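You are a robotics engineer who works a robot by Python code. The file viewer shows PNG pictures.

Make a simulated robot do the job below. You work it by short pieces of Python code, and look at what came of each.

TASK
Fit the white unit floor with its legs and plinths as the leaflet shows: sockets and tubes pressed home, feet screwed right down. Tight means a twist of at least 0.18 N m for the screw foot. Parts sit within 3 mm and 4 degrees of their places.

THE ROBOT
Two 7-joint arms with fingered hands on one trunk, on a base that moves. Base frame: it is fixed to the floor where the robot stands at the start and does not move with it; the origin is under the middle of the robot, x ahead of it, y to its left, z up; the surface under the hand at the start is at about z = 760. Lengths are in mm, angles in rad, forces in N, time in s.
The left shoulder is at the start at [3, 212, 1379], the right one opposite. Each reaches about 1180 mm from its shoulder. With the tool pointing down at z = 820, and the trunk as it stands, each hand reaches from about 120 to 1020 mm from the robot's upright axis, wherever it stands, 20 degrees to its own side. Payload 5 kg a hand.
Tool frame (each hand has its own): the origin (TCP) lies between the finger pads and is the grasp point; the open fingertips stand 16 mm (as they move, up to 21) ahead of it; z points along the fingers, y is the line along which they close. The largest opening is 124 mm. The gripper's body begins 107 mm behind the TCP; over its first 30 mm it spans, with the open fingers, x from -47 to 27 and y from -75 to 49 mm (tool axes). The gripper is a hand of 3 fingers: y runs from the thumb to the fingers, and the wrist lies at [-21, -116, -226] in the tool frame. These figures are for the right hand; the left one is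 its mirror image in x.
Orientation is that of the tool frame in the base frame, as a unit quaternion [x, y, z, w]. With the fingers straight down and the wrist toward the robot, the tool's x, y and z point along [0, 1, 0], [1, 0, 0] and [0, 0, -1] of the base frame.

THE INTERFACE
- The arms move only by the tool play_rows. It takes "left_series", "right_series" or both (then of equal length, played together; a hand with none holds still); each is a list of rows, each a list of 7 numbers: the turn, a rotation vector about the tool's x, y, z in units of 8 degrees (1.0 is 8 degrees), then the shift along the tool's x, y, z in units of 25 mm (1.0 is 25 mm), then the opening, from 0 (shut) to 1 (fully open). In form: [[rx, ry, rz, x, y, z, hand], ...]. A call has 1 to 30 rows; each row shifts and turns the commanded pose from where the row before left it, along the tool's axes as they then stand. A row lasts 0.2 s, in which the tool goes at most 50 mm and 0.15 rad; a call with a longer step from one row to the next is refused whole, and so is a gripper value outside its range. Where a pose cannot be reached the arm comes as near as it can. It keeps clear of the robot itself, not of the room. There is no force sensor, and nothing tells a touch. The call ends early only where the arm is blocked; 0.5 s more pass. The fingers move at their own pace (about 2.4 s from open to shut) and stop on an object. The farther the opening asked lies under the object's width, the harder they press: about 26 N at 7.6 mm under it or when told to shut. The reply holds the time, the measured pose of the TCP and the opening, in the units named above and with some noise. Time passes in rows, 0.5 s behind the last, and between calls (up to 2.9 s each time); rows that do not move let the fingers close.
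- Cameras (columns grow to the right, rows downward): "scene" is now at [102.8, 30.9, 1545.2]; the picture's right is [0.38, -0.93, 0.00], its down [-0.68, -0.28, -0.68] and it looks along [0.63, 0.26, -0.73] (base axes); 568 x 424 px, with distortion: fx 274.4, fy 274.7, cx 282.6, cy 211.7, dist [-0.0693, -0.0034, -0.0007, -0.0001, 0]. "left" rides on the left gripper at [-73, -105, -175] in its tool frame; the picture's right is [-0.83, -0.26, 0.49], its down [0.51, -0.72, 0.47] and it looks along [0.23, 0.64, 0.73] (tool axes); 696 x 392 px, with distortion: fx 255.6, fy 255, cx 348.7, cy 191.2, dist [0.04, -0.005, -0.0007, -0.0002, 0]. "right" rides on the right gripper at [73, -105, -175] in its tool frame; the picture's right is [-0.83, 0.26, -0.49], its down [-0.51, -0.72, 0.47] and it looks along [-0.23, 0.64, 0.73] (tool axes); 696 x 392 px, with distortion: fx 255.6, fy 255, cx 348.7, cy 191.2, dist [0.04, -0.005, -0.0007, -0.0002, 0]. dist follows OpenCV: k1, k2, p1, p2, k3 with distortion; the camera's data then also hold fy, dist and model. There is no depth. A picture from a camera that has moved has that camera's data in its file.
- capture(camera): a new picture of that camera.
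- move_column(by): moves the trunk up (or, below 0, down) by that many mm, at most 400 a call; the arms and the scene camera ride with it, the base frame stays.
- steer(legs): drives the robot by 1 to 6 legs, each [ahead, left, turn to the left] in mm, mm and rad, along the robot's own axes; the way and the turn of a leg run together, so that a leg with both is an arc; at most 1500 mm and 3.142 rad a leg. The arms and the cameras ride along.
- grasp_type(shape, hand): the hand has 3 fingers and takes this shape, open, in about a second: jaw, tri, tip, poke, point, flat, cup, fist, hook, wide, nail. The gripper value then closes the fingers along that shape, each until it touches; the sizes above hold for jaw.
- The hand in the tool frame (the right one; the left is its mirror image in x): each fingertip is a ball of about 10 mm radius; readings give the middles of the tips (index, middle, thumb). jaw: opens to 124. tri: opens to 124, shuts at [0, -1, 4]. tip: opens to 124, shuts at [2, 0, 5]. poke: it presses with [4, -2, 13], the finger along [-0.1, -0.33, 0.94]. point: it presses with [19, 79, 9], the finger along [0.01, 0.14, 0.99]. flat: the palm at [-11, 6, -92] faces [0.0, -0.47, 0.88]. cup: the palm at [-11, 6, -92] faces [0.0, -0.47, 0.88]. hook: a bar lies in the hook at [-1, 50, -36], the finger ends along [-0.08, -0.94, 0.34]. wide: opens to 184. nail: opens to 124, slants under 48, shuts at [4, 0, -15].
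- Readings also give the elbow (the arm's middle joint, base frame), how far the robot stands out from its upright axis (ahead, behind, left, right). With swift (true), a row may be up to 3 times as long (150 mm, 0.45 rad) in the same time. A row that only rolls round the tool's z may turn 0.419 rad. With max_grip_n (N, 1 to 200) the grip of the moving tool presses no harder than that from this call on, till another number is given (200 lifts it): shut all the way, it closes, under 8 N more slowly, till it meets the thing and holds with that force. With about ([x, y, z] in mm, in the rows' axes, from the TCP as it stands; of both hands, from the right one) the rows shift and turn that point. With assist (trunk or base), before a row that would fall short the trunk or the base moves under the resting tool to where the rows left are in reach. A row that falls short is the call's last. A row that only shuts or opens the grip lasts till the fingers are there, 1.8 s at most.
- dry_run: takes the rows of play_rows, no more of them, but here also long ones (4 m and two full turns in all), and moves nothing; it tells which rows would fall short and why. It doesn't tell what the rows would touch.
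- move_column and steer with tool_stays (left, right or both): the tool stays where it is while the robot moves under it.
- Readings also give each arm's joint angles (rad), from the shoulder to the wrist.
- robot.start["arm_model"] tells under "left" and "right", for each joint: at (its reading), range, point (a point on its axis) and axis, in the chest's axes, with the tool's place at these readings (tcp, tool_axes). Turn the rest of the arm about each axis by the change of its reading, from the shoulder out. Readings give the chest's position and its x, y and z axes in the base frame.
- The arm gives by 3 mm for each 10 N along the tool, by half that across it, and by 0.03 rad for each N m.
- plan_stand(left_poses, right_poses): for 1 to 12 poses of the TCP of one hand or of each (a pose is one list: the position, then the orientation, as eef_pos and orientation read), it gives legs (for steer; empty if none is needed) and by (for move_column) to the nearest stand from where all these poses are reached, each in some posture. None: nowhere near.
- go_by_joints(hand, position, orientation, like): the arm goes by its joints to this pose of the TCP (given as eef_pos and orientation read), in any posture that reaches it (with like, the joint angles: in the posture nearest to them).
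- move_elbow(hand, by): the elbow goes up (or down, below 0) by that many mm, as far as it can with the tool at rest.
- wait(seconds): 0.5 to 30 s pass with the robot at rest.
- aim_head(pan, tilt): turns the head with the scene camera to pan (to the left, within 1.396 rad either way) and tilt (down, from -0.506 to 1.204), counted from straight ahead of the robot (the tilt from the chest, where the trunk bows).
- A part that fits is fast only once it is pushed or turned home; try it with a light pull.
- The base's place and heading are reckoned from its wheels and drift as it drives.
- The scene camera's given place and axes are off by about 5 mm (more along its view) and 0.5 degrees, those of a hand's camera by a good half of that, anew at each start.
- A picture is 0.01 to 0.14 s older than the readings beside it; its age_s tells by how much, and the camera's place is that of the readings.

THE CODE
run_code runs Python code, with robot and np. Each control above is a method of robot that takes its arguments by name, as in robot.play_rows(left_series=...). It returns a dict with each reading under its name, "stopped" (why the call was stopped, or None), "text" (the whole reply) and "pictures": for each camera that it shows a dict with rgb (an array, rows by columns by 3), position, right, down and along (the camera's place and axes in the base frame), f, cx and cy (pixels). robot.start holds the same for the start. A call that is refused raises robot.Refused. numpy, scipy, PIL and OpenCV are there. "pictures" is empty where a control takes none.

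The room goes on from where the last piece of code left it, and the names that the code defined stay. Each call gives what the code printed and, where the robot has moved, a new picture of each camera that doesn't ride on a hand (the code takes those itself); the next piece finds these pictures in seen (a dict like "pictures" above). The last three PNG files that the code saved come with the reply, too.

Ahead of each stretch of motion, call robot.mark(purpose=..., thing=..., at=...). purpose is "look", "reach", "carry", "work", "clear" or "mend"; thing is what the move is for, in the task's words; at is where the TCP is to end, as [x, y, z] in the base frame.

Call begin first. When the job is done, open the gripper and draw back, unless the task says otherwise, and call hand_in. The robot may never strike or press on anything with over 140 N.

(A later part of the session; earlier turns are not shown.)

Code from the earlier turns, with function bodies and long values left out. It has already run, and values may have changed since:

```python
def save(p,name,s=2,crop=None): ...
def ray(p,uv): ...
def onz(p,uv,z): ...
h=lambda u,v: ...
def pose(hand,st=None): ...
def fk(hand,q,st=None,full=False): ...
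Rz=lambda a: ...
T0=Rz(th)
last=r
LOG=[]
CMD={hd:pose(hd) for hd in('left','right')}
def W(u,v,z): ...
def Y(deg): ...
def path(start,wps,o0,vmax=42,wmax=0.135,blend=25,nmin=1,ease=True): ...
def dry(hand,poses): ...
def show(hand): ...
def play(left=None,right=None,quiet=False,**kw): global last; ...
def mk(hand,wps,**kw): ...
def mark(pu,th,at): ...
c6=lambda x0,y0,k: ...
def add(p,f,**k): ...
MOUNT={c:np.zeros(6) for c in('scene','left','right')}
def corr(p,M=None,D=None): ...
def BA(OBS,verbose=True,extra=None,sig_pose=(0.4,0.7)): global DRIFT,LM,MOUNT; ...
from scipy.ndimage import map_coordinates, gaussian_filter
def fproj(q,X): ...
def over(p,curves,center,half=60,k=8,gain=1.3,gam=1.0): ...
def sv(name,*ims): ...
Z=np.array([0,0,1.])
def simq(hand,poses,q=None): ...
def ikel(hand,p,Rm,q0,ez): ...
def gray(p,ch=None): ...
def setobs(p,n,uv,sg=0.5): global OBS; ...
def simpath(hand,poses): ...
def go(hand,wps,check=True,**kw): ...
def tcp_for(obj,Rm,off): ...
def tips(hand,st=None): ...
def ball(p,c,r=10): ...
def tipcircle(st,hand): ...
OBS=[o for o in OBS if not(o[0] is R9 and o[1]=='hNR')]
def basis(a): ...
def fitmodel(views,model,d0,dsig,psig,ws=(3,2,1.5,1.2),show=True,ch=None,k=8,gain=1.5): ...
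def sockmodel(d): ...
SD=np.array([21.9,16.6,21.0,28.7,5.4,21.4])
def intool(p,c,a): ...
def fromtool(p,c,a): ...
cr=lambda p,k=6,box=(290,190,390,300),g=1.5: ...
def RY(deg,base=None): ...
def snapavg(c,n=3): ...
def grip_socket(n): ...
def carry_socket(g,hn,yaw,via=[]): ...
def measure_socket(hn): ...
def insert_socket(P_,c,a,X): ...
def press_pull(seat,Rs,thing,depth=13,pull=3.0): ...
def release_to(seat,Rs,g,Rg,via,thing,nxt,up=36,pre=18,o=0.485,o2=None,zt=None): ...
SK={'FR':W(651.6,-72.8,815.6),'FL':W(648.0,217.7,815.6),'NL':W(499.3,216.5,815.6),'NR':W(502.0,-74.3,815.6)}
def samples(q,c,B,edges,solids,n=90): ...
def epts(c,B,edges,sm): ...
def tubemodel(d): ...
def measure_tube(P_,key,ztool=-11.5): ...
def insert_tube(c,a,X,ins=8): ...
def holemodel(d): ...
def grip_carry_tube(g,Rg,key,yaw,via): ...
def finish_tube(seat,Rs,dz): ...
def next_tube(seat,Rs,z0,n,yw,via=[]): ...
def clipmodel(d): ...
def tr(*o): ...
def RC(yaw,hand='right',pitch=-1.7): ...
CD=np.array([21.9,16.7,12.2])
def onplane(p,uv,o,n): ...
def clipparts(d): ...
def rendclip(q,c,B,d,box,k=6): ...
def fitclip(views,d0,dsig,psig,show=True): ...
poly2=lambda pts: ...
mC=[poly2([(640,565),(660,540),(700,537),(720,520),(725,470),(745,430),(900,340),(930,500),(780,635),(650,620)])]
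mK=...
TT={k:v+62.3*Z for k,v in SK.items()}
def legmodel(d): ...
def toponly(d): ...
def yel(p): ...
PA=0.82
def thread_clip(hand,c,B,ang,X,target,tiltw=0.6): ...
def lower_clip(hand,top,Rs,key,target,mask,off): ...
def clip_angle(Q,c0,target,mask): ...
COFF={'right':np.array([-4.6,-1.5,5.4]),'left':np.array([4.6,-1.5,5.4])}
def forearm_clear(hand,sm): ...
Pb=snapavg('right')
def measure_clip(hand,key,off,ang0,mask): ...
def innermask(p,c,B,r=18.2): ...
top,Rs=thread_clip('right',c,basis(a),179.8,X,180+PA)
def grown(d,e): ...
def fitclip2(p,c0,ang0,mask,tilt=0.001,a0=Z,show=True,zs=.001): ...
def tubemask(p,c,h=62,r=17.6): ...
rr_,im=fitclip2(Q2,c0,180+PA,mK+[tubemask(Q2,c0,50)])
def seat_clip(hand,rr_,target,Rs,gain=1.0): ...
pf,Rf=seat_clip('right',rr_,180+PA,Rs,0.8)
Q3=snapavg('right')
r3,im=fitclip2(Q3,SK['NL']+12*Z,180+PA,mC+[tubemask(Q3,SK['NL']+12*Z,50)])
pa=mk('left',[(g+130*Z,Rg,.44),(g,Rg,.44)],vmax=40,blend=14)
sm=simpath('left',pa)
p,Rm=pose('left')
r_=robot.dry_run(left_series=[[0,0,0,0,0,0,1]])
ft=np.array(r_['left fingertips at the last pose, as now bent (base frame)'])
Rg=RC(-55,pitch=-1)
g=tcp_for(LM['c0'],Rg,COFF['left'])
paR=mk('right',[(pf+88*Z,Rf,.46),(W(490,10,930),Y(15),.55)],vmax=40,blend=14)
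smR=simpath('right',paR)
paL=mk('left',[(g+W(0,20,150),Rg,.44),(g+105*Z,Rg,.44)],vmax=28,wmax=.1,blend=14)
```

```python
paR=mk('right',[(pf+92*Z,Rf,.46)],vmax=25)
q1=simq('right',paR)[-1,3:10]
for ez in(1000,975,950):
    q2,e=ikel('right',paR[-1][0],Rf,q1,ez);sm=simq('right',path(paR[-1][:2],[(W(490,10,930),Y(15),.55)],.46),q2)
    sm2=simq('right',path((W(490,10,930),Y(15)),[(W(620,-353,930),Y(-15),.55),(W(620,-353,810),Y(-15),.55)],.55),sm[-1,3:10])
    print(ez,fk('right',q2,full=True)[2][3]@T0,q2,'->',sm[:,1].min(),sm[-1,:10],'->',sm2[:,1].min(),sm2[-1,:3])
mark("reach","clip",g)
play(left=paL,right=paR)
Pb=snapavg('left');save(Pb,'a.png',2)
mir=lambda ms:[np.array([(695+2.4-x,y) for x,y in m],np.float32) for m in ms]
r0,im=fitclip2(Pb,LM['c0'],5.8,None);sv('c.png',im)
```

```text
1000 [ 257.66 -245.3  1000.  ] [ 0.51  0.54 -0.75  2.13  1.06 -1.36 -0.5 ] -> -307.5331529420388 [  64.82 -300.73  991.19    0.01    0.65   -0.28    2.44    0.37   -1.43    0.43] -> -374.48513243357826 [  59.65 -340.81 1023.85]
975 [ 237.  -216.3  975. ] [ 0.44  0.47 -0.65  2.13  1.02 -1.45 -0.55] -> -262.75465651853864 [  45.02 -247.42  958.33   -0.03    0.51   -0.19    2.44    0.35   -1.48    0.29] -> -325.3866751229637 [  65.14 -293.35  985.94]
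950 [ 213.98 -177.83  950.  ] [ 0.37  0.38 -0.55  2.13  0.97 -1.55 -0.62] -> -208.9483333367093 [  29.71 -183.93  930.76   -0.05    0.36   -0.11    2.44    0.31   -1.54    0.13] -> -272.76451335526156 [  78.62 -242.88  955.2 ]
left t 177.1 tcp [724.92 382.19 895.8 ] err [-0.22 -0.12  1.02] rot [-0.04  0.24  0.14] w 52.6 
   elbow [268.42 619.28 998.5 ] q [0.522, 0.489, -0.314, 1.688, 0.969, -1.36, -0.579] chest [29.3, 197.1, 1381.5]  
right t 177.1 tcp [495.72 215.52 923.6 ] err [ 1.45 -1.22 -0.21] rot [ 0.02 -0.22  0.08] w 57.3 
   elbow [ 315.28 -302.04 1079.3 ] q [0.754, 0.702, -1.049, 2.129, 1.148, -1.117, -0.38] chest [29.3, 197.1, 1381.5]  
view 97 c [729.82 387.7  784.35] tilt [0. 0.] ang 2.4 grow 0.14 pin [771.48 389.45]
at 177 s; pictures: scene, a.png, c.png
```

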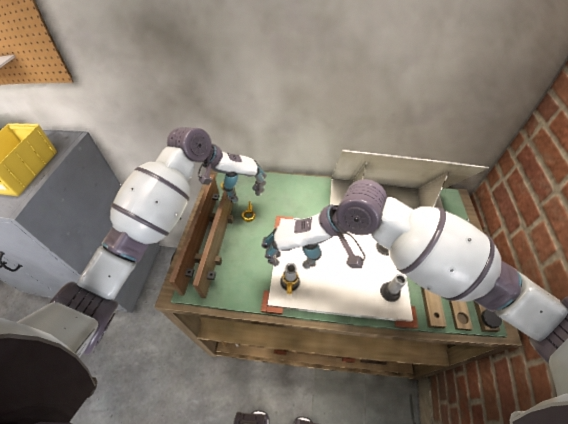

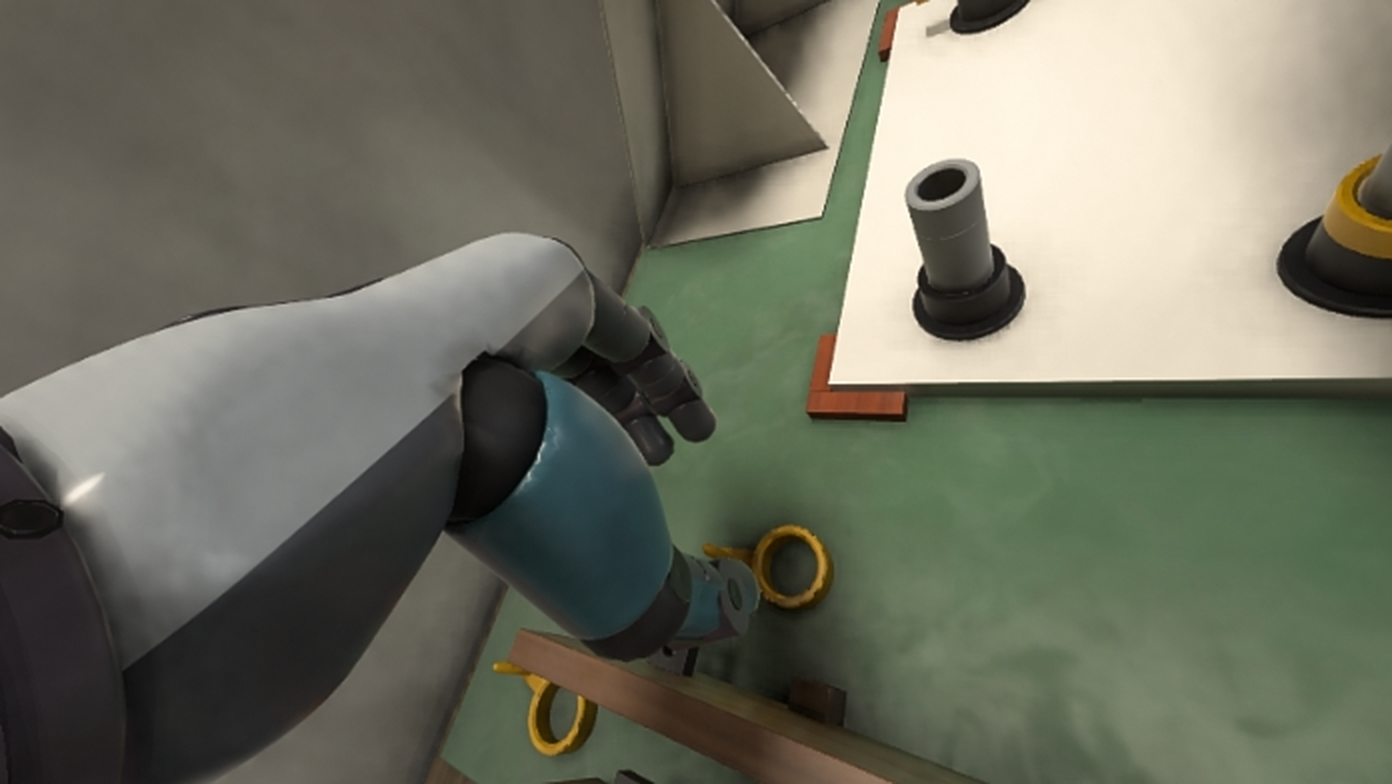

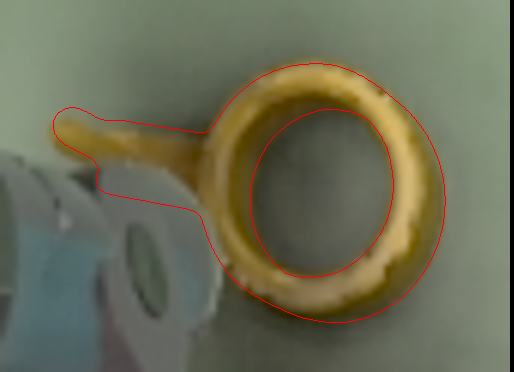

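```python
mThumbL=[poly2([(660,545),(715,562),(745,560),(760,580),(762,610),(745,640),(640,662),(560,600),(600,420)])]
d,rc,im1=fitmodel([(Pb,LM['c0'],mThumbL)],clipmodel,CD,np.ones(3)*.001,np.array([3,3,.01,.01,.01]),k=6,gain=1.0)
d,rl,im2=fitmodel([(Pb,TT['FL'],None)],legmodel,[62.3],np.array([3.]),np.array([3,3,.01,.01,.01]),k=6,gain=1.0)
setobs(Pb,'c0',fproj(corr(Pb),rc[0][0])[0],.3);setobs(Pb,'hFL',fproj(corr(Pb),rl[0][0]-(d[0]+26.4)*Z)[0],.3)
add(Pb,h,cFL=(829,384),bNL=(822,217))
keep={k:LM[k].copy() for k in('c3','p3')}
BA(OBS,sig_pose=(0.9,1.0),verbose=False);LM.update(keep);print(MOUNT,{n:(LM[n]@T0).round(1) for n in('c0','hFL','cFL','c1','c2')})
q=corr(Pb)
print('plinth top edges',[ (onz(q,h(*uv),869)@T0).round(1) for uv in[(521,629),(507,660),(925,784),(800,784)]],'bottom',(onz(q,h(985,784),772.5)@T0).round(1))
pl,Rl_=pose('left')
sv('a.png',*im1,*im2,over(Pb,[np.vstack([ball(Pb,c,9) for c in tips('left')])],tips('left')[0],35,8,1.3,.55))
sv('b.png',cr(Pb,6,(230,290,510,392),1.6))
```

```text
view 97 c [729.7  387.64 784.35] d [ 1.6   1.54 -0.    0.    0.  ] +- [0.05 0.05 0.01 0.01 0.01] n [75, 45, 30, 34, 23] med 0.2
dims [64.72] [0.16]
view 97 c [652.73 215.94 877.9 ] d [ 4.73 -1.76 -0.    0.01 -0.  ] +- [0.04 0.08 0.01 0.01 0.01] n [46, 38, 30, 48, 57, 40, 19, 50] med 0.28
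{'scene': array([ 3.84, -0.19, -2.97, -6.59,  5.09, -7.91]), 'left': array([ 0.41, -1.72,  3.93, -0.86, -6.35,  1.58]), 'right': array([ 1.45,  1.19, -2.82, -4.13,  3.74, -2.56])} {'c0': array([728.4, 385.4, 785.1]), 'hFL': array([648.4, 216.9, 790.3]), 'cFL': array([722.7, 272. , 790.2]), 'c1': array([838.1, 218.7, 785.1]), 'c2': array([910.5, 335.8, 785.1])}
plinth top edges [array([822.1, 453.8, 869. ]), array([823.3, 467.8, 869. ]), array([639.2, 448.7, 869. ]), array([674.7, 462.3, 869. ])] bottom [632.9 451.7 772.5]
at 177 s; pictures: a.png, b.png
```

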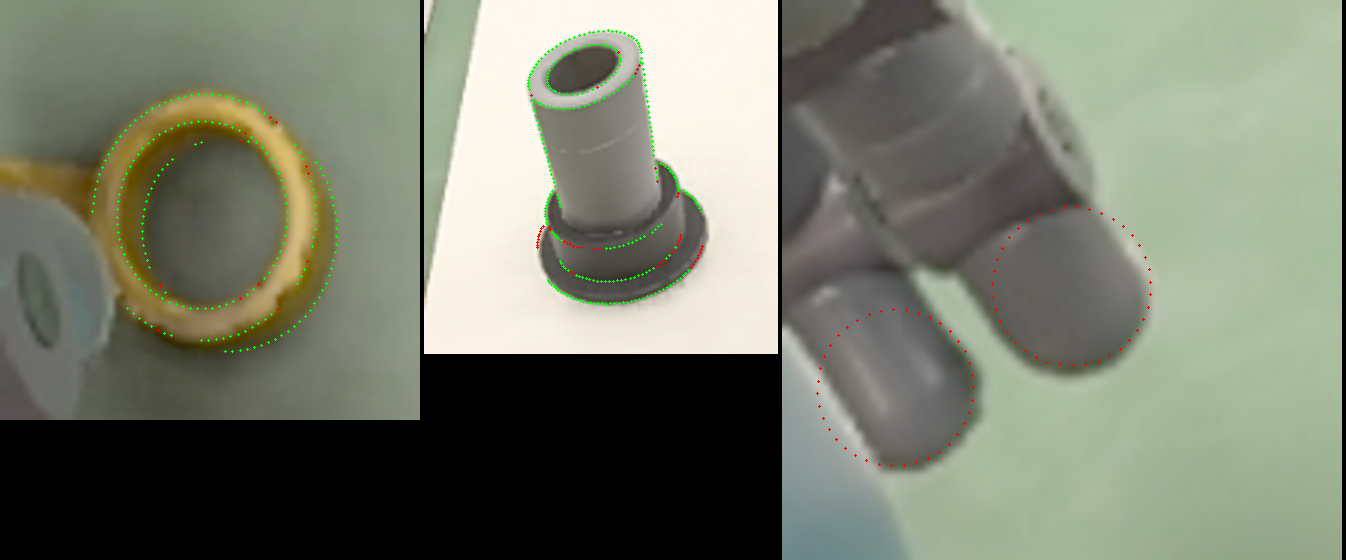

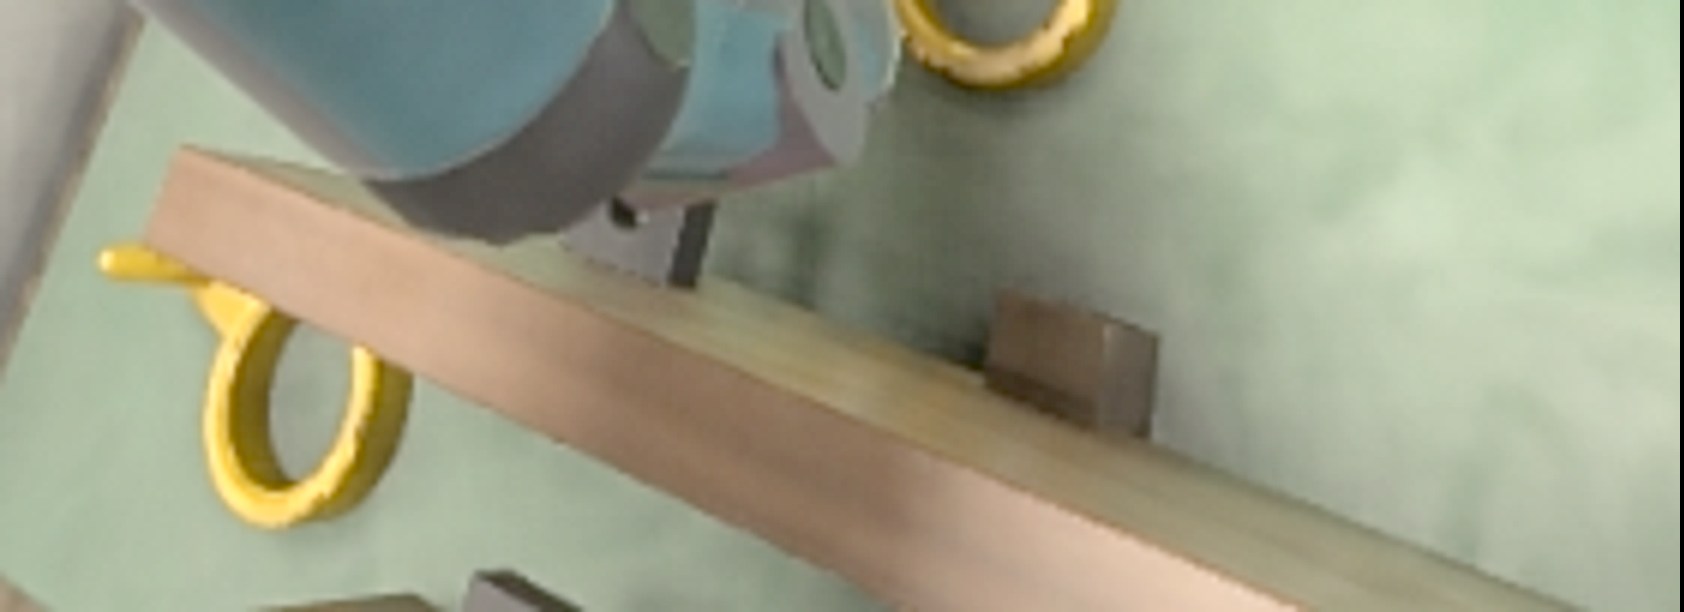

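```python
bb=c6(230,290,6);q=corr(Pb)
B0=onz(q,bb(1158,335),773.2);o_,v_=ray(q,bb(1112,320));t=((B0-o_)[:2]@v_[:2])/(v_[:2]@v_[:2]);print(B0@T0,(o_+v_*t)@T0)
zt=(o_+v_*t)[2];print([(onz(q,bb(*uv),zt)@T0).round(1) for uv in[(1000,290),(1112,320),(985,372),(1100,425)]])
print('eye',[(onz(q,bb(*uv),819)@T0).round(1) for uv in[(562,245),(668,285),(688,205)]])
d,rl,im2=fitmodel([(Pb,TT['FL']+W(3,-1,0),None)],legmodel,[62.3],np.array([3.]),np.array([3,3,2,.01,.01]),k=10,gain=1.0)
d,rl,im3=fitmodel([(Pb,TT['FL']+W(3,-1,0),None)],legmodel,[62.3],np.array([3.]),np.array([3,3,2,1,1]),k=10,gain=1.0)
sv('a.png',*im2,*im3)
```

```text
[692.3  437.06 773.2 ] [692.4  436.27 797.12]
[array([710.5, 437.6, 797.1]), array([692.4, 436.3, 797.1]), array([710.7, 449.1, 797.1]), array([692. , 450. , 797.1])]
eye [array([779.5, 452.4, 819. ]), array([757.1, 452. , 819. ]), array([757.2, 440.2, 819. ])]
dims [64.99] [0.23]
view 97 c [651.31 214.38 878.59] d [ 0.31 -2.32  0.69  0.01 -0.  ] +- [0.08 0.34 0.31 0.01 0.01] n [46, 38, 30, 48, 59, 39, 18, 50] med 0.22
dims [63.06] [0.31]
view 97 c [651.72 213.73 878.  ] d [ 0.72 -2.97  0.1   0.85 -1.35] +- [0.08 0.31 0.28 0.07 0.19] n [46, 38, 29, 49, 53, 38, 20, 51] med 0.11
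at 177 s; pictures: a.png
```

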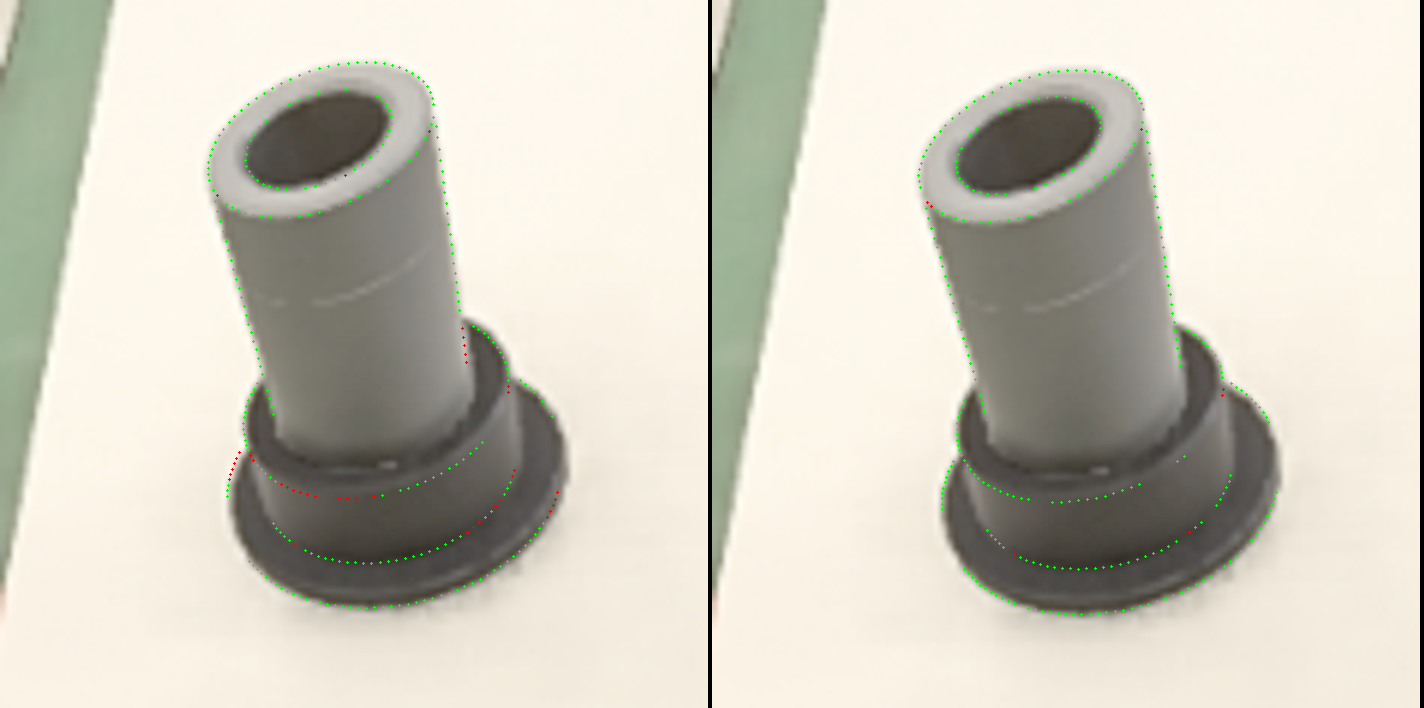

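```python
mark("clear","clip",W(490,10,930))
last=robot.move_elbow(hand='right',by=-100);show('right')
paR=mk('right',[(W(490,10,930),Y(15),.55)],vmax=40,blend=14);smR=simpath('right',paR)
assert smR[:,1].min()>-350
cc=W(728.8,386.0,784.6);g=tcp_for(cc,Rg,COFF['left'])
paL=mk('left',[(g+30*Z,Rg,.44)],vmax=14)
mark("reach","clip",g)
play(left=paL,right=paR)
Pc=snapavg('left');R20=snapavg('right');save(R20,'b.png',2)
d,rc,im1=fitmodel([(Pc,cc,mThumbL)],clipmodel,CD,np.ones(3)*.001,np.array([3,3,.01,.01,.01]),k=6,gain=1.0)
sv('a.png',*im1,cr(Pc,4,(260,190,470,392),1.5))
```

```text
right t 178.7 tcp [495.79 215.21 923.3 ] err [ 1.52 -1.53 -0.51] rot [ 0.03 -0.11  0.2 ] w 57.3 
   elbow [ 242.16 -227.73  982.  ] q [0.464, 0.497, -0.681, 2.129, 1.035, -1.419, -0.543] chest [29.3, 197.3, 1380.7]  
sim: elbow v -277.0 -233.0 z 967.0 981.0 end elbow [  51. -264.  967.] q [-0.02  0.55 -0.22  2.44  0.36 -1.47  0.33] err 0.0 stand 236.0
left t 181.3 tcp [726.69 380.89 821.7 ] err [ 0.85 -1.32  1.67] rot [-0.04  0.24  0.14] w 52.8 
   elbow [253.08 608.67 978.6 ] q [0.475, 0.454, -0.326, 1.585, 0.944, -1.255, -0.675] chest [29.3, 197.6, 1380.5]  
right t 181.3 tcp [489.69   7.76 929.4 ] err [-0.31 -2.24 -0.6 ] rot [ 0.25 -0.06 -0.16] w 66.9 
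   elbow [  53.72 -276.4   975.1 ] q [-0.009, 0.592, -0.232, 2.438, 0.368, -1.45, 0.367] chest [29.3, 197.6, 1380.5]  
view 98 c [727.41 386.15 784.6 ] d [-1.39  0.15  0.    0.    0.  ] +- [0.05 0.06 0.01 0.01 0.01] n [57, 44, 24, 25, 31] med 0.19
at 181 s; pictures: scene, b.png, a.png
```

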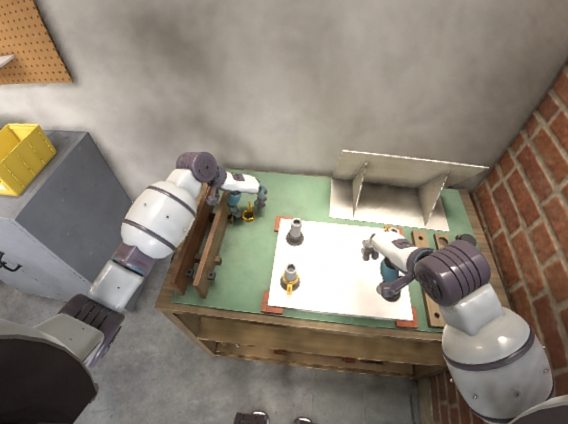

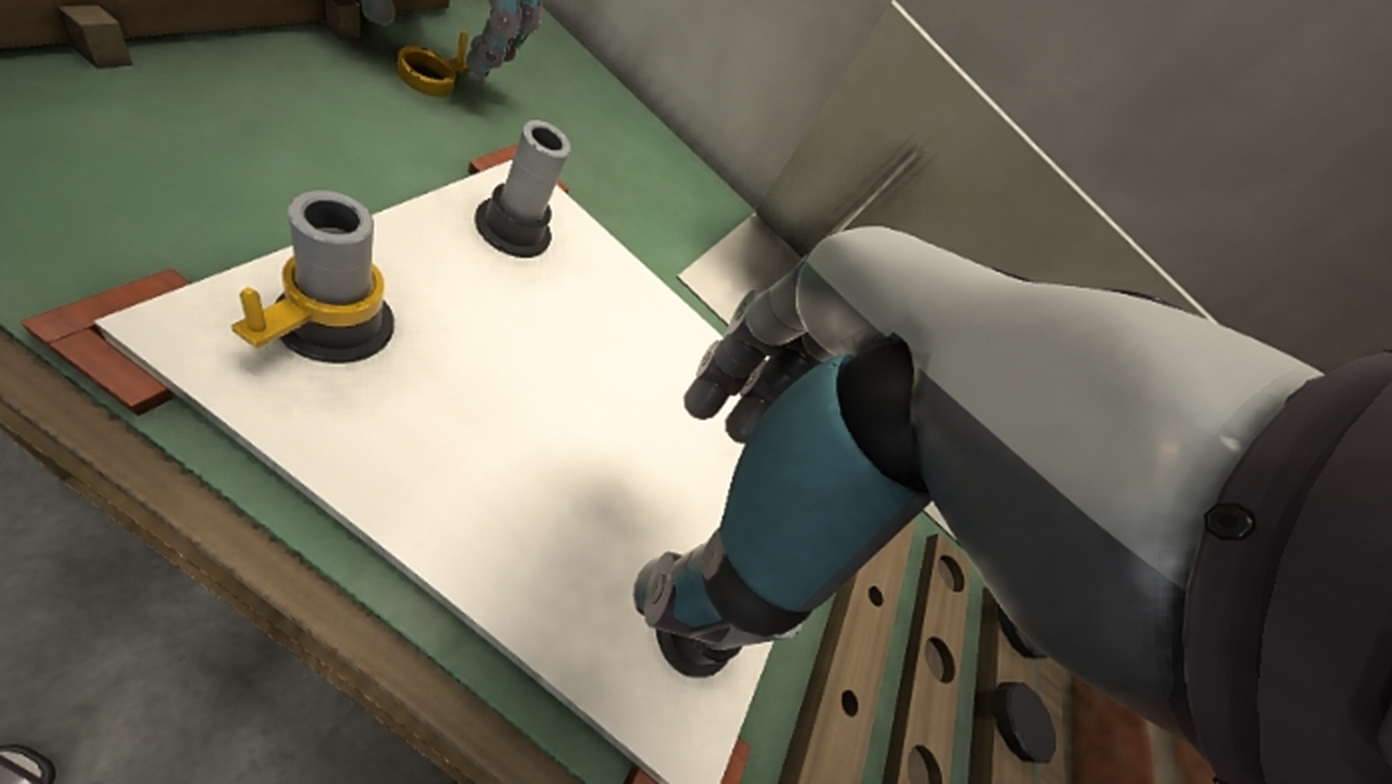

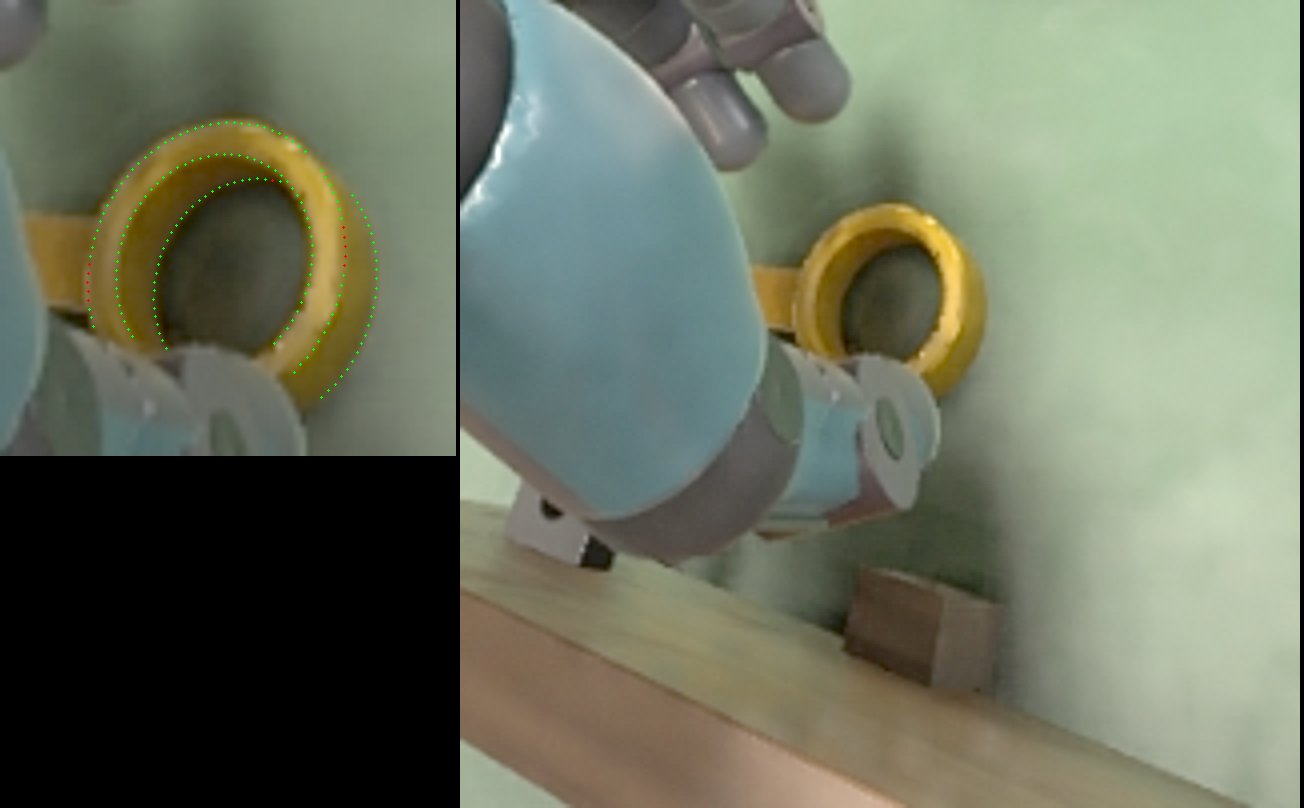

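```python
mT_=None
r0,im0=fitclip2(R20,W(728.3,386,784.4),5.8,[poly2([(468,60),(490,0),(545,0),(520,85),(470,85)])])
g=g+W(-1.2,.7,-.8)
play(left=mk('left',[(g,Rg,0.44)],vmax=11)+[(g,Rg,0.0)],max_grip_n=12);print(last['left_fingertips'],tipcircle(last,'left'))
Rm=RC(-60,pitch=-2);mark("carry","clip",tcp_for(SK['FL']+12*Z,Rm,COFF['left']))
play(left=[(g+z*Z,Rg,0) for z in(3,8,15,25)]);print(last['left_fingertips'],tipcircle(last,'left'))
Ph=snapavg('left');R21=snapavg('right')
sv('a.png',im0,cr(R21,8,(170,0,270,70),1.5),cr(Ph,6,(310,200,410,310),1.5))
```

```text
view 99 c [730.1  385.88 784.4 ] tilt [0. 0.] ang 3.8 grow 0.59 pin [771.71 388.68]
left t 183.8 tcp [725.01 382.98 789.4 ] err [0.37 0.07 0.17] rot [-0.04  0.24  0.14] w 36.7 
   elbow [245.46 599.63 979.3 ] q [0.459, 0.445, -0.335, 1.536, 0.944, -1.208, -0.716] chest [29.4, 197.5, 1380.4]  
[[-7.7, 25.2, 4.1], [15.8, 25.5, 4.8], [0.2, -30.6, 2.9]] (array([ 4.39, -1.55]), np.float64(29.35397992835297))
left t 185.0 tcp [725.3  381.95 815.  ] err [ 0.66 -0.96  0.77] rot [-0.04  0.24  0.14] w 36.2 
   elbow [249.43 604.64 981.9 ] q [0.469, 0.457, -0.332, 1.58, 0.946, -1.243, -0.679] chest [29.2, 197.5, 1380.5]  
[[-7.7, 25.2, 4.1], [15.8, 25.5, 4.8], [0.2, -30.6, 2.9]] (array([ 4.39, -1.55]), np.float64(29.35397992835297))
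at 185 s; pictures: scene, a.png
```

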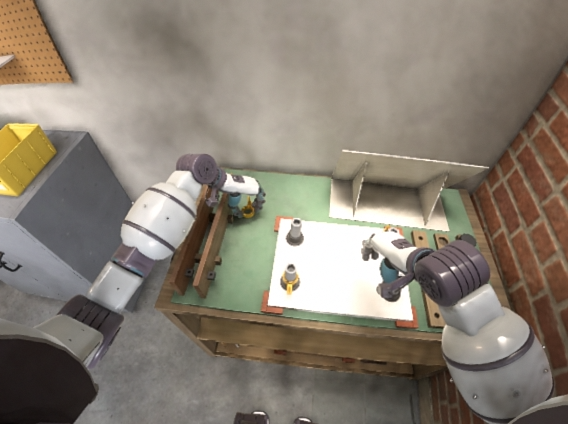

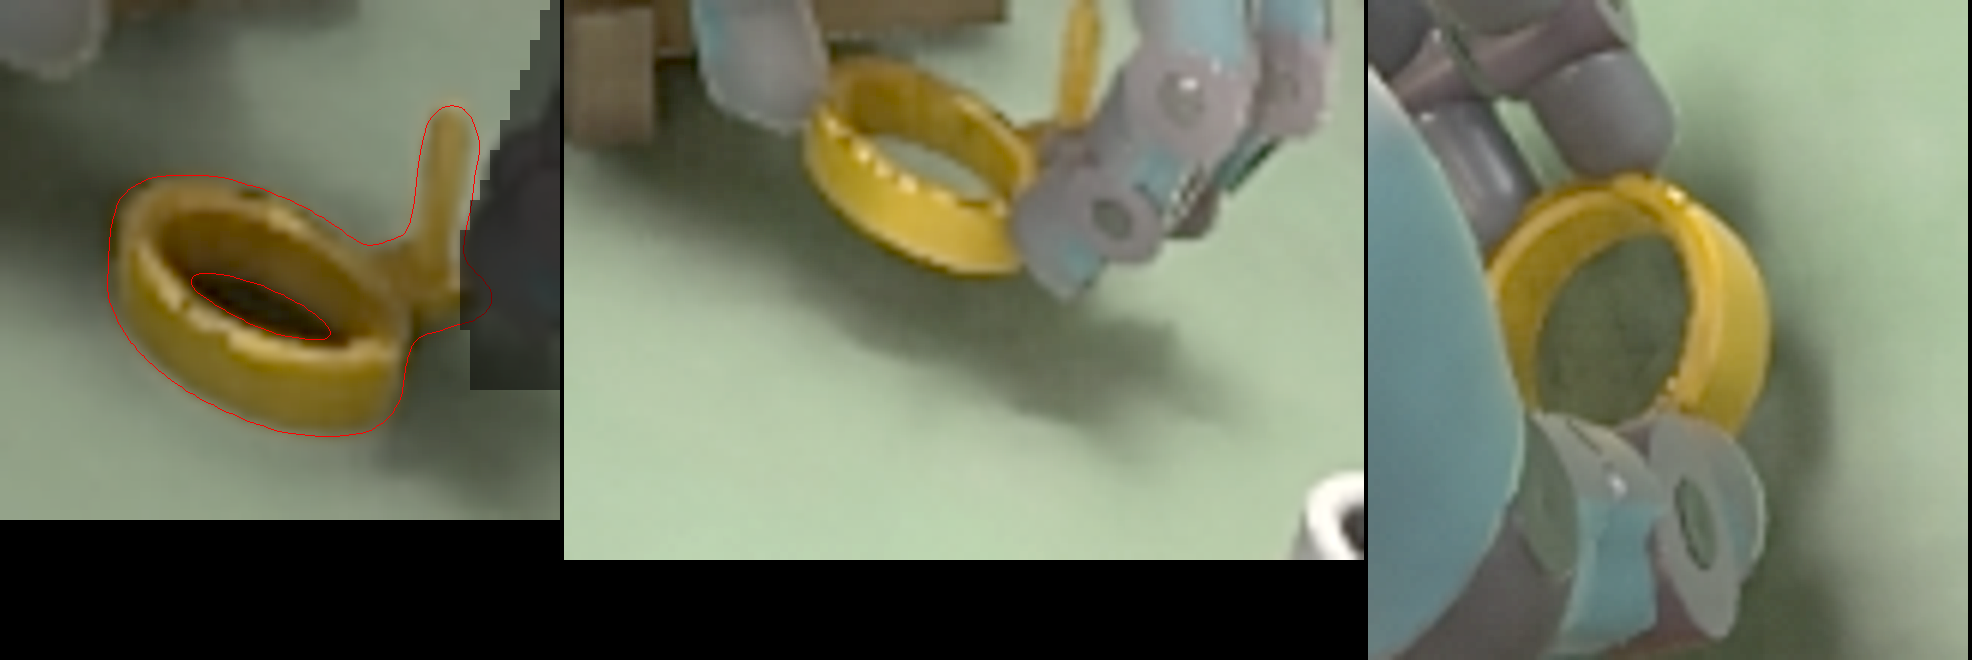

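```python
off=np.array([4.5,-1.3,5.3]);Rm=RC(-58.5,pitch=-2)
tgt=tcp_for(TT['FL']+22*Z,Rm,off)+Rm[:,0]*40+Rm[:,1]*-15
go('left',[(g+118*Z,Rg,0),(tgt+5*Z,Rm,0),(tgt,Rm,0)],vmax=32,blend=12)
P_=snapavg('left');R22=snapavg('right')
mKL=[np.array([(310+(u-1368)/6,200+v/6) for u,v in[(1368,60),(1440,170),(1490,280),(1530,410),(1570,410),(1620,428),(1660,408),(1735,430),(1770,500),(1765,570),(1720,645),(1368,660)]],np.float32)]
d,rl,iml=fitmodel([(P_,TT['FL']+W(2,-1,0),mKL)],legmodel,[62.3],np.array([3.]),np.array([3,3,.3,1,1]),k=8,gain=1.0)
c0,a0=fromtool(P_,off,np.array([0,.035,-1]))
d,rc,imc=fitmodel([(P_,c0,mKL,a0)],clipmodel,CD,np.ones(3)*.001,np.array([3,3,.01,1.5,1.5]),k=8,gain=1.0);print(intool(P_,*rc[0]))
d,rr2,imr=fitmodel([(R22,TT['FL']+W(2,-1,0),None)],legmodel,[62.3],np.array([3.]),np.array([3,3,.3,1,1]),k=8,gain=1.0)
sv('a.png',*iml,*imc,*imr);sv('b.png',cr(R22,7,(220,0,340,135),1.3))
```

```text
sim: elbow v 566.0 620.0 z 970.0 997.0 end elbow [263. 566. 970.] q [ 0.49  0.37 -0.44  1.85  0.83 -1.38 -0.43] err 0.0 stand 130.0
left t 187.4 tcp [671.89 246.51 907.  ] err [ 0.87 -1.57  2.28] rot [0.04 0.09 0.12] w 36.0 
   elbow [263.08 562.62 970.8 ] q [0.489, 0.367, -0.431, 1.848, 0.824, -1.391, -0.433] chest [28.9, 197.5, 1380.8]  
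dims [62.67] [0.5]
view 102 c [651.56 213.99 878.38] d [ 1.56 -2.71  0.48  0.93 -1.38] +- [0.12 0.11 0.23 0.13 0.12] n [46, 40, 27, 48, 51, 35, 20, 44] med 0.1
view 102 c [676.46 249.92 899.82] d [-1.15 -0.54  0.   -0.41  2.07] +- [0.06 0.09 0.01 0.25 0.42] n [42, 23, 8, 20, 27] med 0.1
(array([ 3.24, -1.44,  5.3 ]), array([ 0.01,  0.  , -1.  ]))
dims [62.85] [0.35]
view 103 c [655.43 216.15 877.75] d [ 5.43 -0.55 -0.15  1.44 -1.13] +- [0.33 0.2  0.25 0.25 0.15] n [46, 31, 31, 50, 63, 41, 20, 54] med 0.11
at 187 s; pictures: scene, a.png, b.png
```

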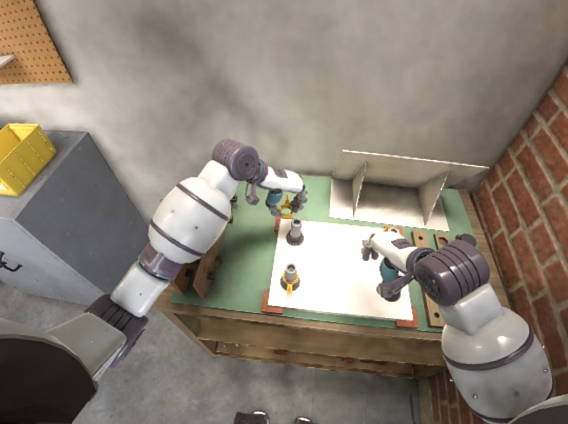

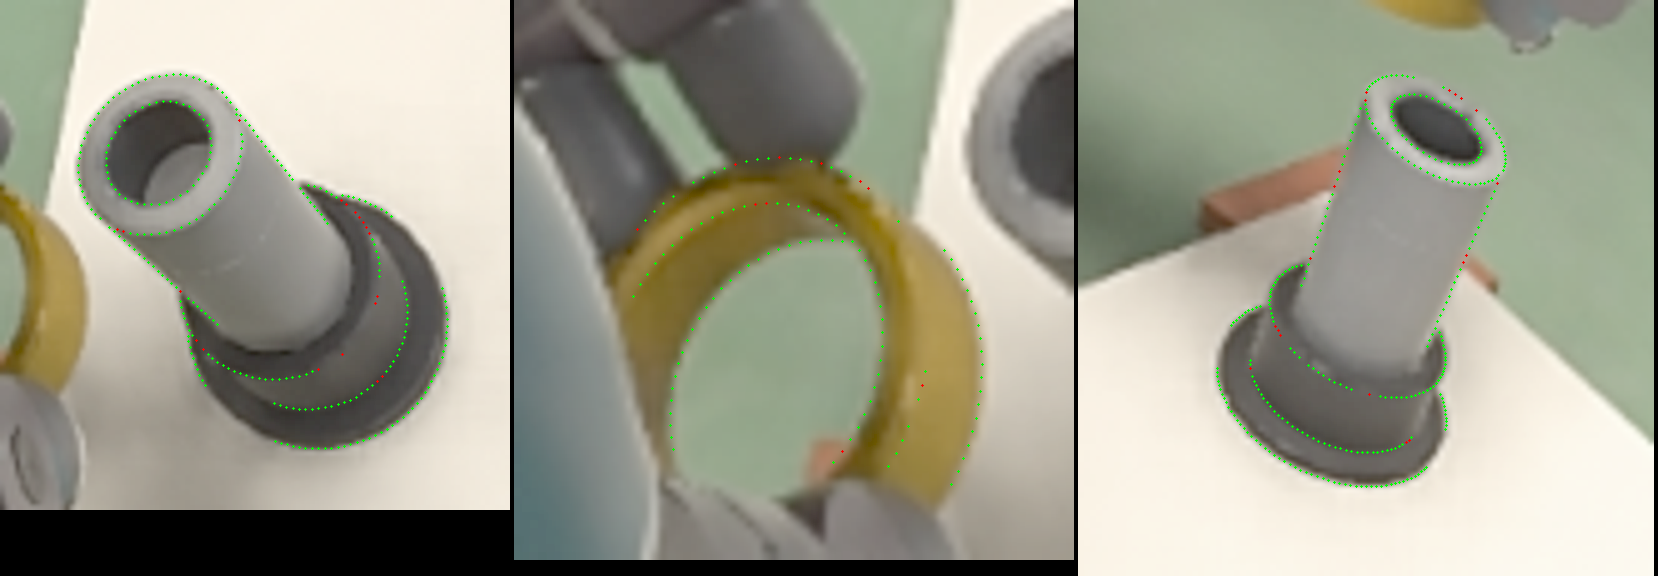

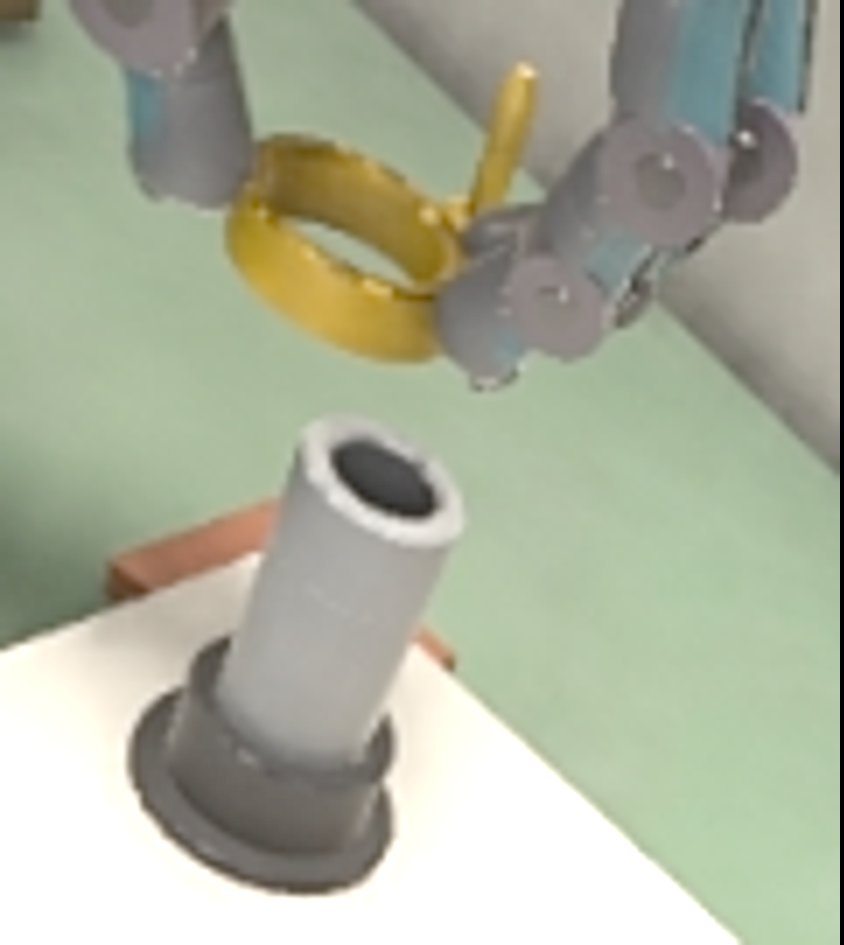

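```python
def sockonly(d): return [(21.9,0,'all',0),(21.9,-21,'near',0),(28.7,-21,'far',0),(28.7,-26.4,'near',1),(21.9,(-2,-19),'sil',0)],[(15.9,-5,0,62,1.0),(21.9,-5,-21,0,1.0)]
def tubeonly(d): return [(10.25,0,'all',0),(15.9,0,'back',0),(15.9,0,'near',0),(15.9,(-2,-59),'sil',0)],[(15.9,10.25,-18,0,1.2),(15.9,-5,-62,-18,1.0)]
def legcheck(p,key,mask=None,sh=np.zeros(3),show=False):
    import io,contextlib
    with contextlib.redirect_stdout(io.StringIO()):
        d,rl,iml=fitmodel([(p,TT[key]+sh,mask)],legmodel,[62.3],np.array([.001]),np.array([4,4,.01,1.5,1.5]),show=False)
        c,a=rl[0]
        _,rs,i1=fitmodel([(p,c-a*62.3,mask,a)],sockonly,[0],np.array([.001]),np.array([3,3,.01,2,2]),k=6,gain=1,show=show)
        _,rt,i2=fitmodel([(p,c,mask,a)],tubeonly,[0],np.array([.001]),np.array([3,3,.01,2,2]),k=6,gain=1,show=show)
    print(key,p['cam'],p['id'],'leg tilt',np.degrees(a@T0)[:2],'socket tilt',np.degrees(rs[0][1]@T0)[:2],'tube tilt',np.degrees(rt[0][1]@T0)[:2],'top-rim',((rt[0][0]-rs[0][0])@T0)[:2],'rim',(rs[0][0]@T0)[:2])
    return i1+i2
ims=legcheck(P_,'FL',mKL,W(3,-3,0),True)+legcheck(R22,'FL',None,W(6,-2,0),True);sv('a.png',*ims)
legcheck(Pb,'FL',None,W(3,-3,0));legcheck(LOG[84],'FR',mK);legcheck(LOG[92],'NL',mK);
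for i in(52,59,65,71):
    key={52:'FL',59:'FR',65:'NL',71:'NR'}[i]
    fitmodel([(LOG[i],SK[key],None)],sockmodel,SD,np.ones(6)*.001,np.array([3,3,.01,2,2]),show=False)
```

```text
FL left 102 leg tilt [ 1.08 -1.53] socket tilt [ 4.25 -3.08] tube tilt [ 0.18 -0.73] top-rim [ 0.37 -1.29] rim [651.44 215.06]
FL right 103 leg tilt [ 1.76 -0.97] socket tilt [ 2.65 -0.62] tube tilt [ 1.24 -1.48] top-rim [ 2.   -1.01] rim [653.3  217.03]
FL left 97 leg tilt [ 0.94 -1.8 ] socket tilt [ 2.72 -5.81] tube tilt [ 0.8  -0.85] top-rim [ 0.63 -1.38] rim [651.14 214.97]
FR right 84 leg tilt [-0.11 -0.16] socket tilt [ 1.4  -3.01] tube tilt [-0.06 -0.41] top-rim [-0.72  0.83] rim [653.06 -74.61]
NL right 92 leg tilt [0.46 0.09] socket tilt [0.57 0.44] tube tilt [0.66 0.77] top-rim [ 0.36 -0.  ] rim [498.51 217.32]
view 52 c [650.53 217.81 815.6 ] d [ 2.53  0.11  0.   -1.18 -1.54] +- [0.08 0.1  0.01 0.27 0.3 ] n [23, 25, 58, 30, 20, 38, 28] med 0.13
view 59 c [654.23 -74.42 815.6 ] d [ 2.63 -1.62  0.   -0.58  0.28] +- [0.08 0.09 0.01 0.26 0.29] n [29, 26, 58, 31, 20, 39, 28] med 0.19
view 65 c [499.11 216.15 815.6 ] d [-0.19 -0.35 -0.   -0.43 -0.  ] +- [0.07 0.08 0.01 0.24 0.29] n [31, 26, 57, 25, 20, 38, 28] med 0.19
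view 71 c [502.95 -76.21 815.6 ] d [ 0.95 -1.91 -0.   -0.33  0.69] +- [0.08 0.09 0.01 0.26 0.28] n [31, 25, 57, 23, 20, 38, 29] med 0.19
at 187 s; pictures: a.png
```

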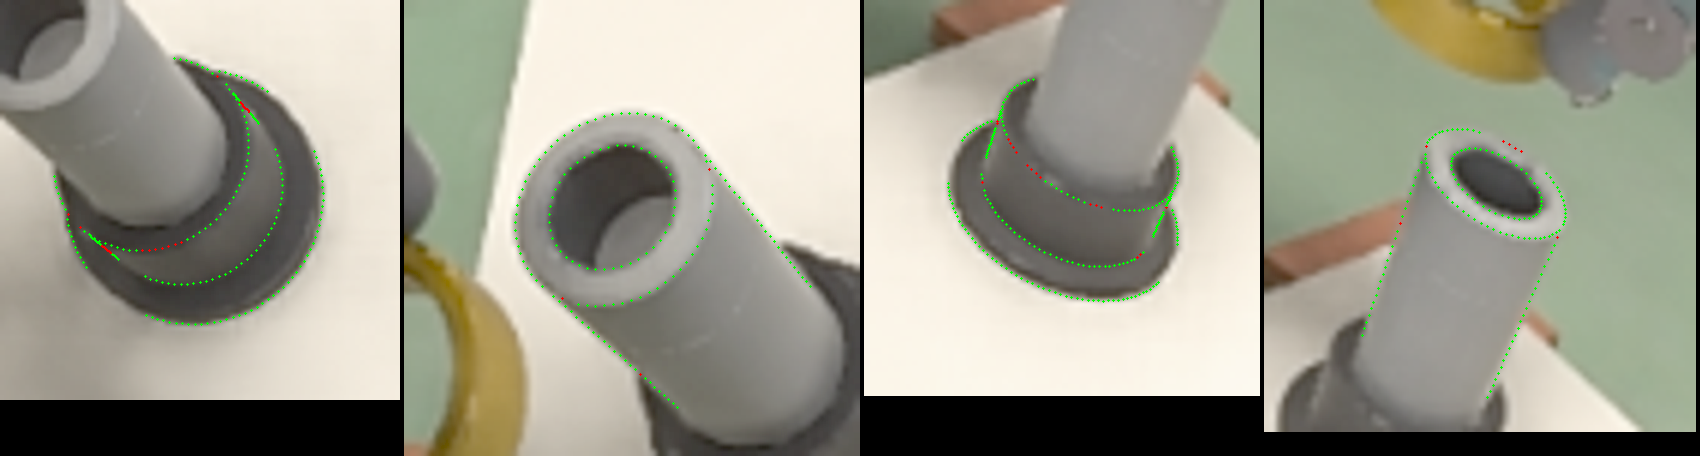

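```python
import io,contextlib
def flangeonly(d): return [(28.7,-21,'far',0),(28.7,-26.4,'near',1)],[(15.9,-5,0,62,1.5),(22.5,-5,-21,12,1.5)]
def flangeobs(p,key,mask,sh,a=Z):
    with contextlib.redirect_stdout(io.StringIO()):
        _,rs,i1=fitmodel([(p,SK[key]+sh,mask,a)],flangeonly,[0],np.array([.001]),np.array([4,4,.01,.01,.01]),k=5,gain=1)
    return fproj(corr(p),rs[0][0]-a*26.4)[0],i1[0]
def corner(p,X,d1,d2,z=None,lens=(3,16)):
    """panel corner from its two top edges"""
    q=corr(p);g_=gray(p);L_=[]
    for d,n in((d1,d2),(d2,d1)):
        ts=np.linspace(*lens,12);ss=np.arange(-3.5,3.5,.05);Pn=X+ts[:,None,None]*d+ss[None,:,None]*n;uv=fproj(q,Pn.reshape(-1,3))
        pr=map_coordinates(g_,[uv[:,1],uv[:,0]],order=3).reshape(12,-1).mean(0);L_.append(ss[gaussian_filter(pr,5,order=1).argmax()])
    return X+L_[0]*d2+L_[1]*d1
U_=Rz(np.radians(PA))@T0[:,0];V_=Rz(np.radians(PA))@T0[:,1]
aF=Z+T0@np.radians([.9,-1.5,0]);obs=[];ims=[];oc=[]
for p,m,sh in((P_,mKL,W(2,-2,0)),(R22,None,W(4,-1,0)),(Pb,None,W(2,-2,0)),(LOG[52],None,W(2.5,0,0))):
    uv,im=flangeobs(p,'FL',m,sh,aF);ims.append(im);q=corr(p);F_=onz(q,uv,789.3)
    try:
        C_=corner(p,W(722.5,272.4,789.3)+(F_-W(648.3,217.6,789.3))*[1,1,0],-U_,-V_)
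    except Exception as e: C_=np.zeros(3)
    v=F_-q['position'];print(p['cam'],p['id'],'flange',(F_@T0)[:2],'corner',(C_@T0)[:2],'corner-flange',((C_-F_)@T0)[:2],'shift per mm of height',(v@T0)[:2]/-v[2])
    ims.append(over(p,[C_[None]],C_,14,8,1))
sv('a.png',*ims[:4]);sv('b.png',*ims[4:])
```

```text
left 102 flange [650.08 216.22] corner [723.12 271.91] corner-flange [73.04 55.68] shift per mm of height [ 0.34 -0.29]
right 103 flange [652.96 217.79] corner [723.99 274.05] corner-flange [71.03 56.25] shift per mm of height [0.9  0.53]
left 97 flange [650.24 216.35] corner [724.41 273.  ] corner-flange [74.17 56.65] shift per mm of height [ 0.16 -0.75]
right 52 flange [650.77 218.57] corner [725.75 274.93] corner-flange [74.98 56.36] shift per mm of height [0.39 0.03]
at 187 s; pictures: a.png, b.png
```

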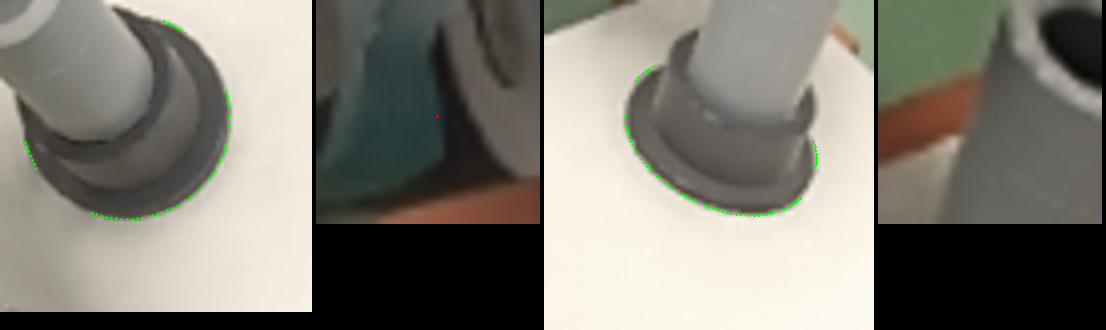

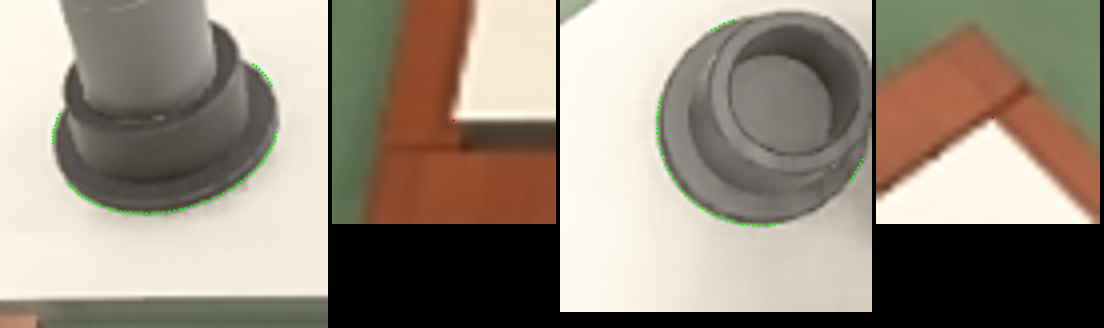

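```python
mR=[np.array([(220+u/7,v/7) for u,v in[(435,300),(462,262),(468,215),(510,205),(545,195),(610,120),(620,0),(840,0),(840,400),(470,400),(440,350)]],np.float32),np.array([(220+u/7,v/7) for u,v in[(120,0),(240,0),(258,150),(240,205),(130,210)]],np.float32)]
dl=rc[0][0]-rl[0][0]
cR0=rr2[0][0]+dl
r22,im=fitclip2(R22,cR0,PA,mR)
# relative position from both views: each view's error is removed by the tube top
def rel(p,tube,ring):
    o=corr(p)['position']-tube;v=ring-corr(p)['position'];return o,v/np.linalg.norm(v)
A_=np.zeros((3,3));b_=np.zeros(3)
for o,v in(rel(P_,rl[0][0],rc[0][0]),rel(R22,rr2[0][0],r22[0])):
    M=np.eye(3)-np.outer(v,v);A_+=M;b_+=M@o
D_=np.linalg.solve(A_,b_);print('left only',dl@T0,'right only',(r22[0]-rr2[0][0])@T0,'both',D_@T0)
sv('a.png',im)
```

```text
view 103 c [680.6  251.94 899.2 ] tilt [0. 0.] ang 1.7 grow 0.20 pin [722.28 253.14]
left only [24.89 35.94 21.45] right only [25.17 35.79 21.45] both [25.08 35.84 21.38]
at 187 s; pictures: a.png
```

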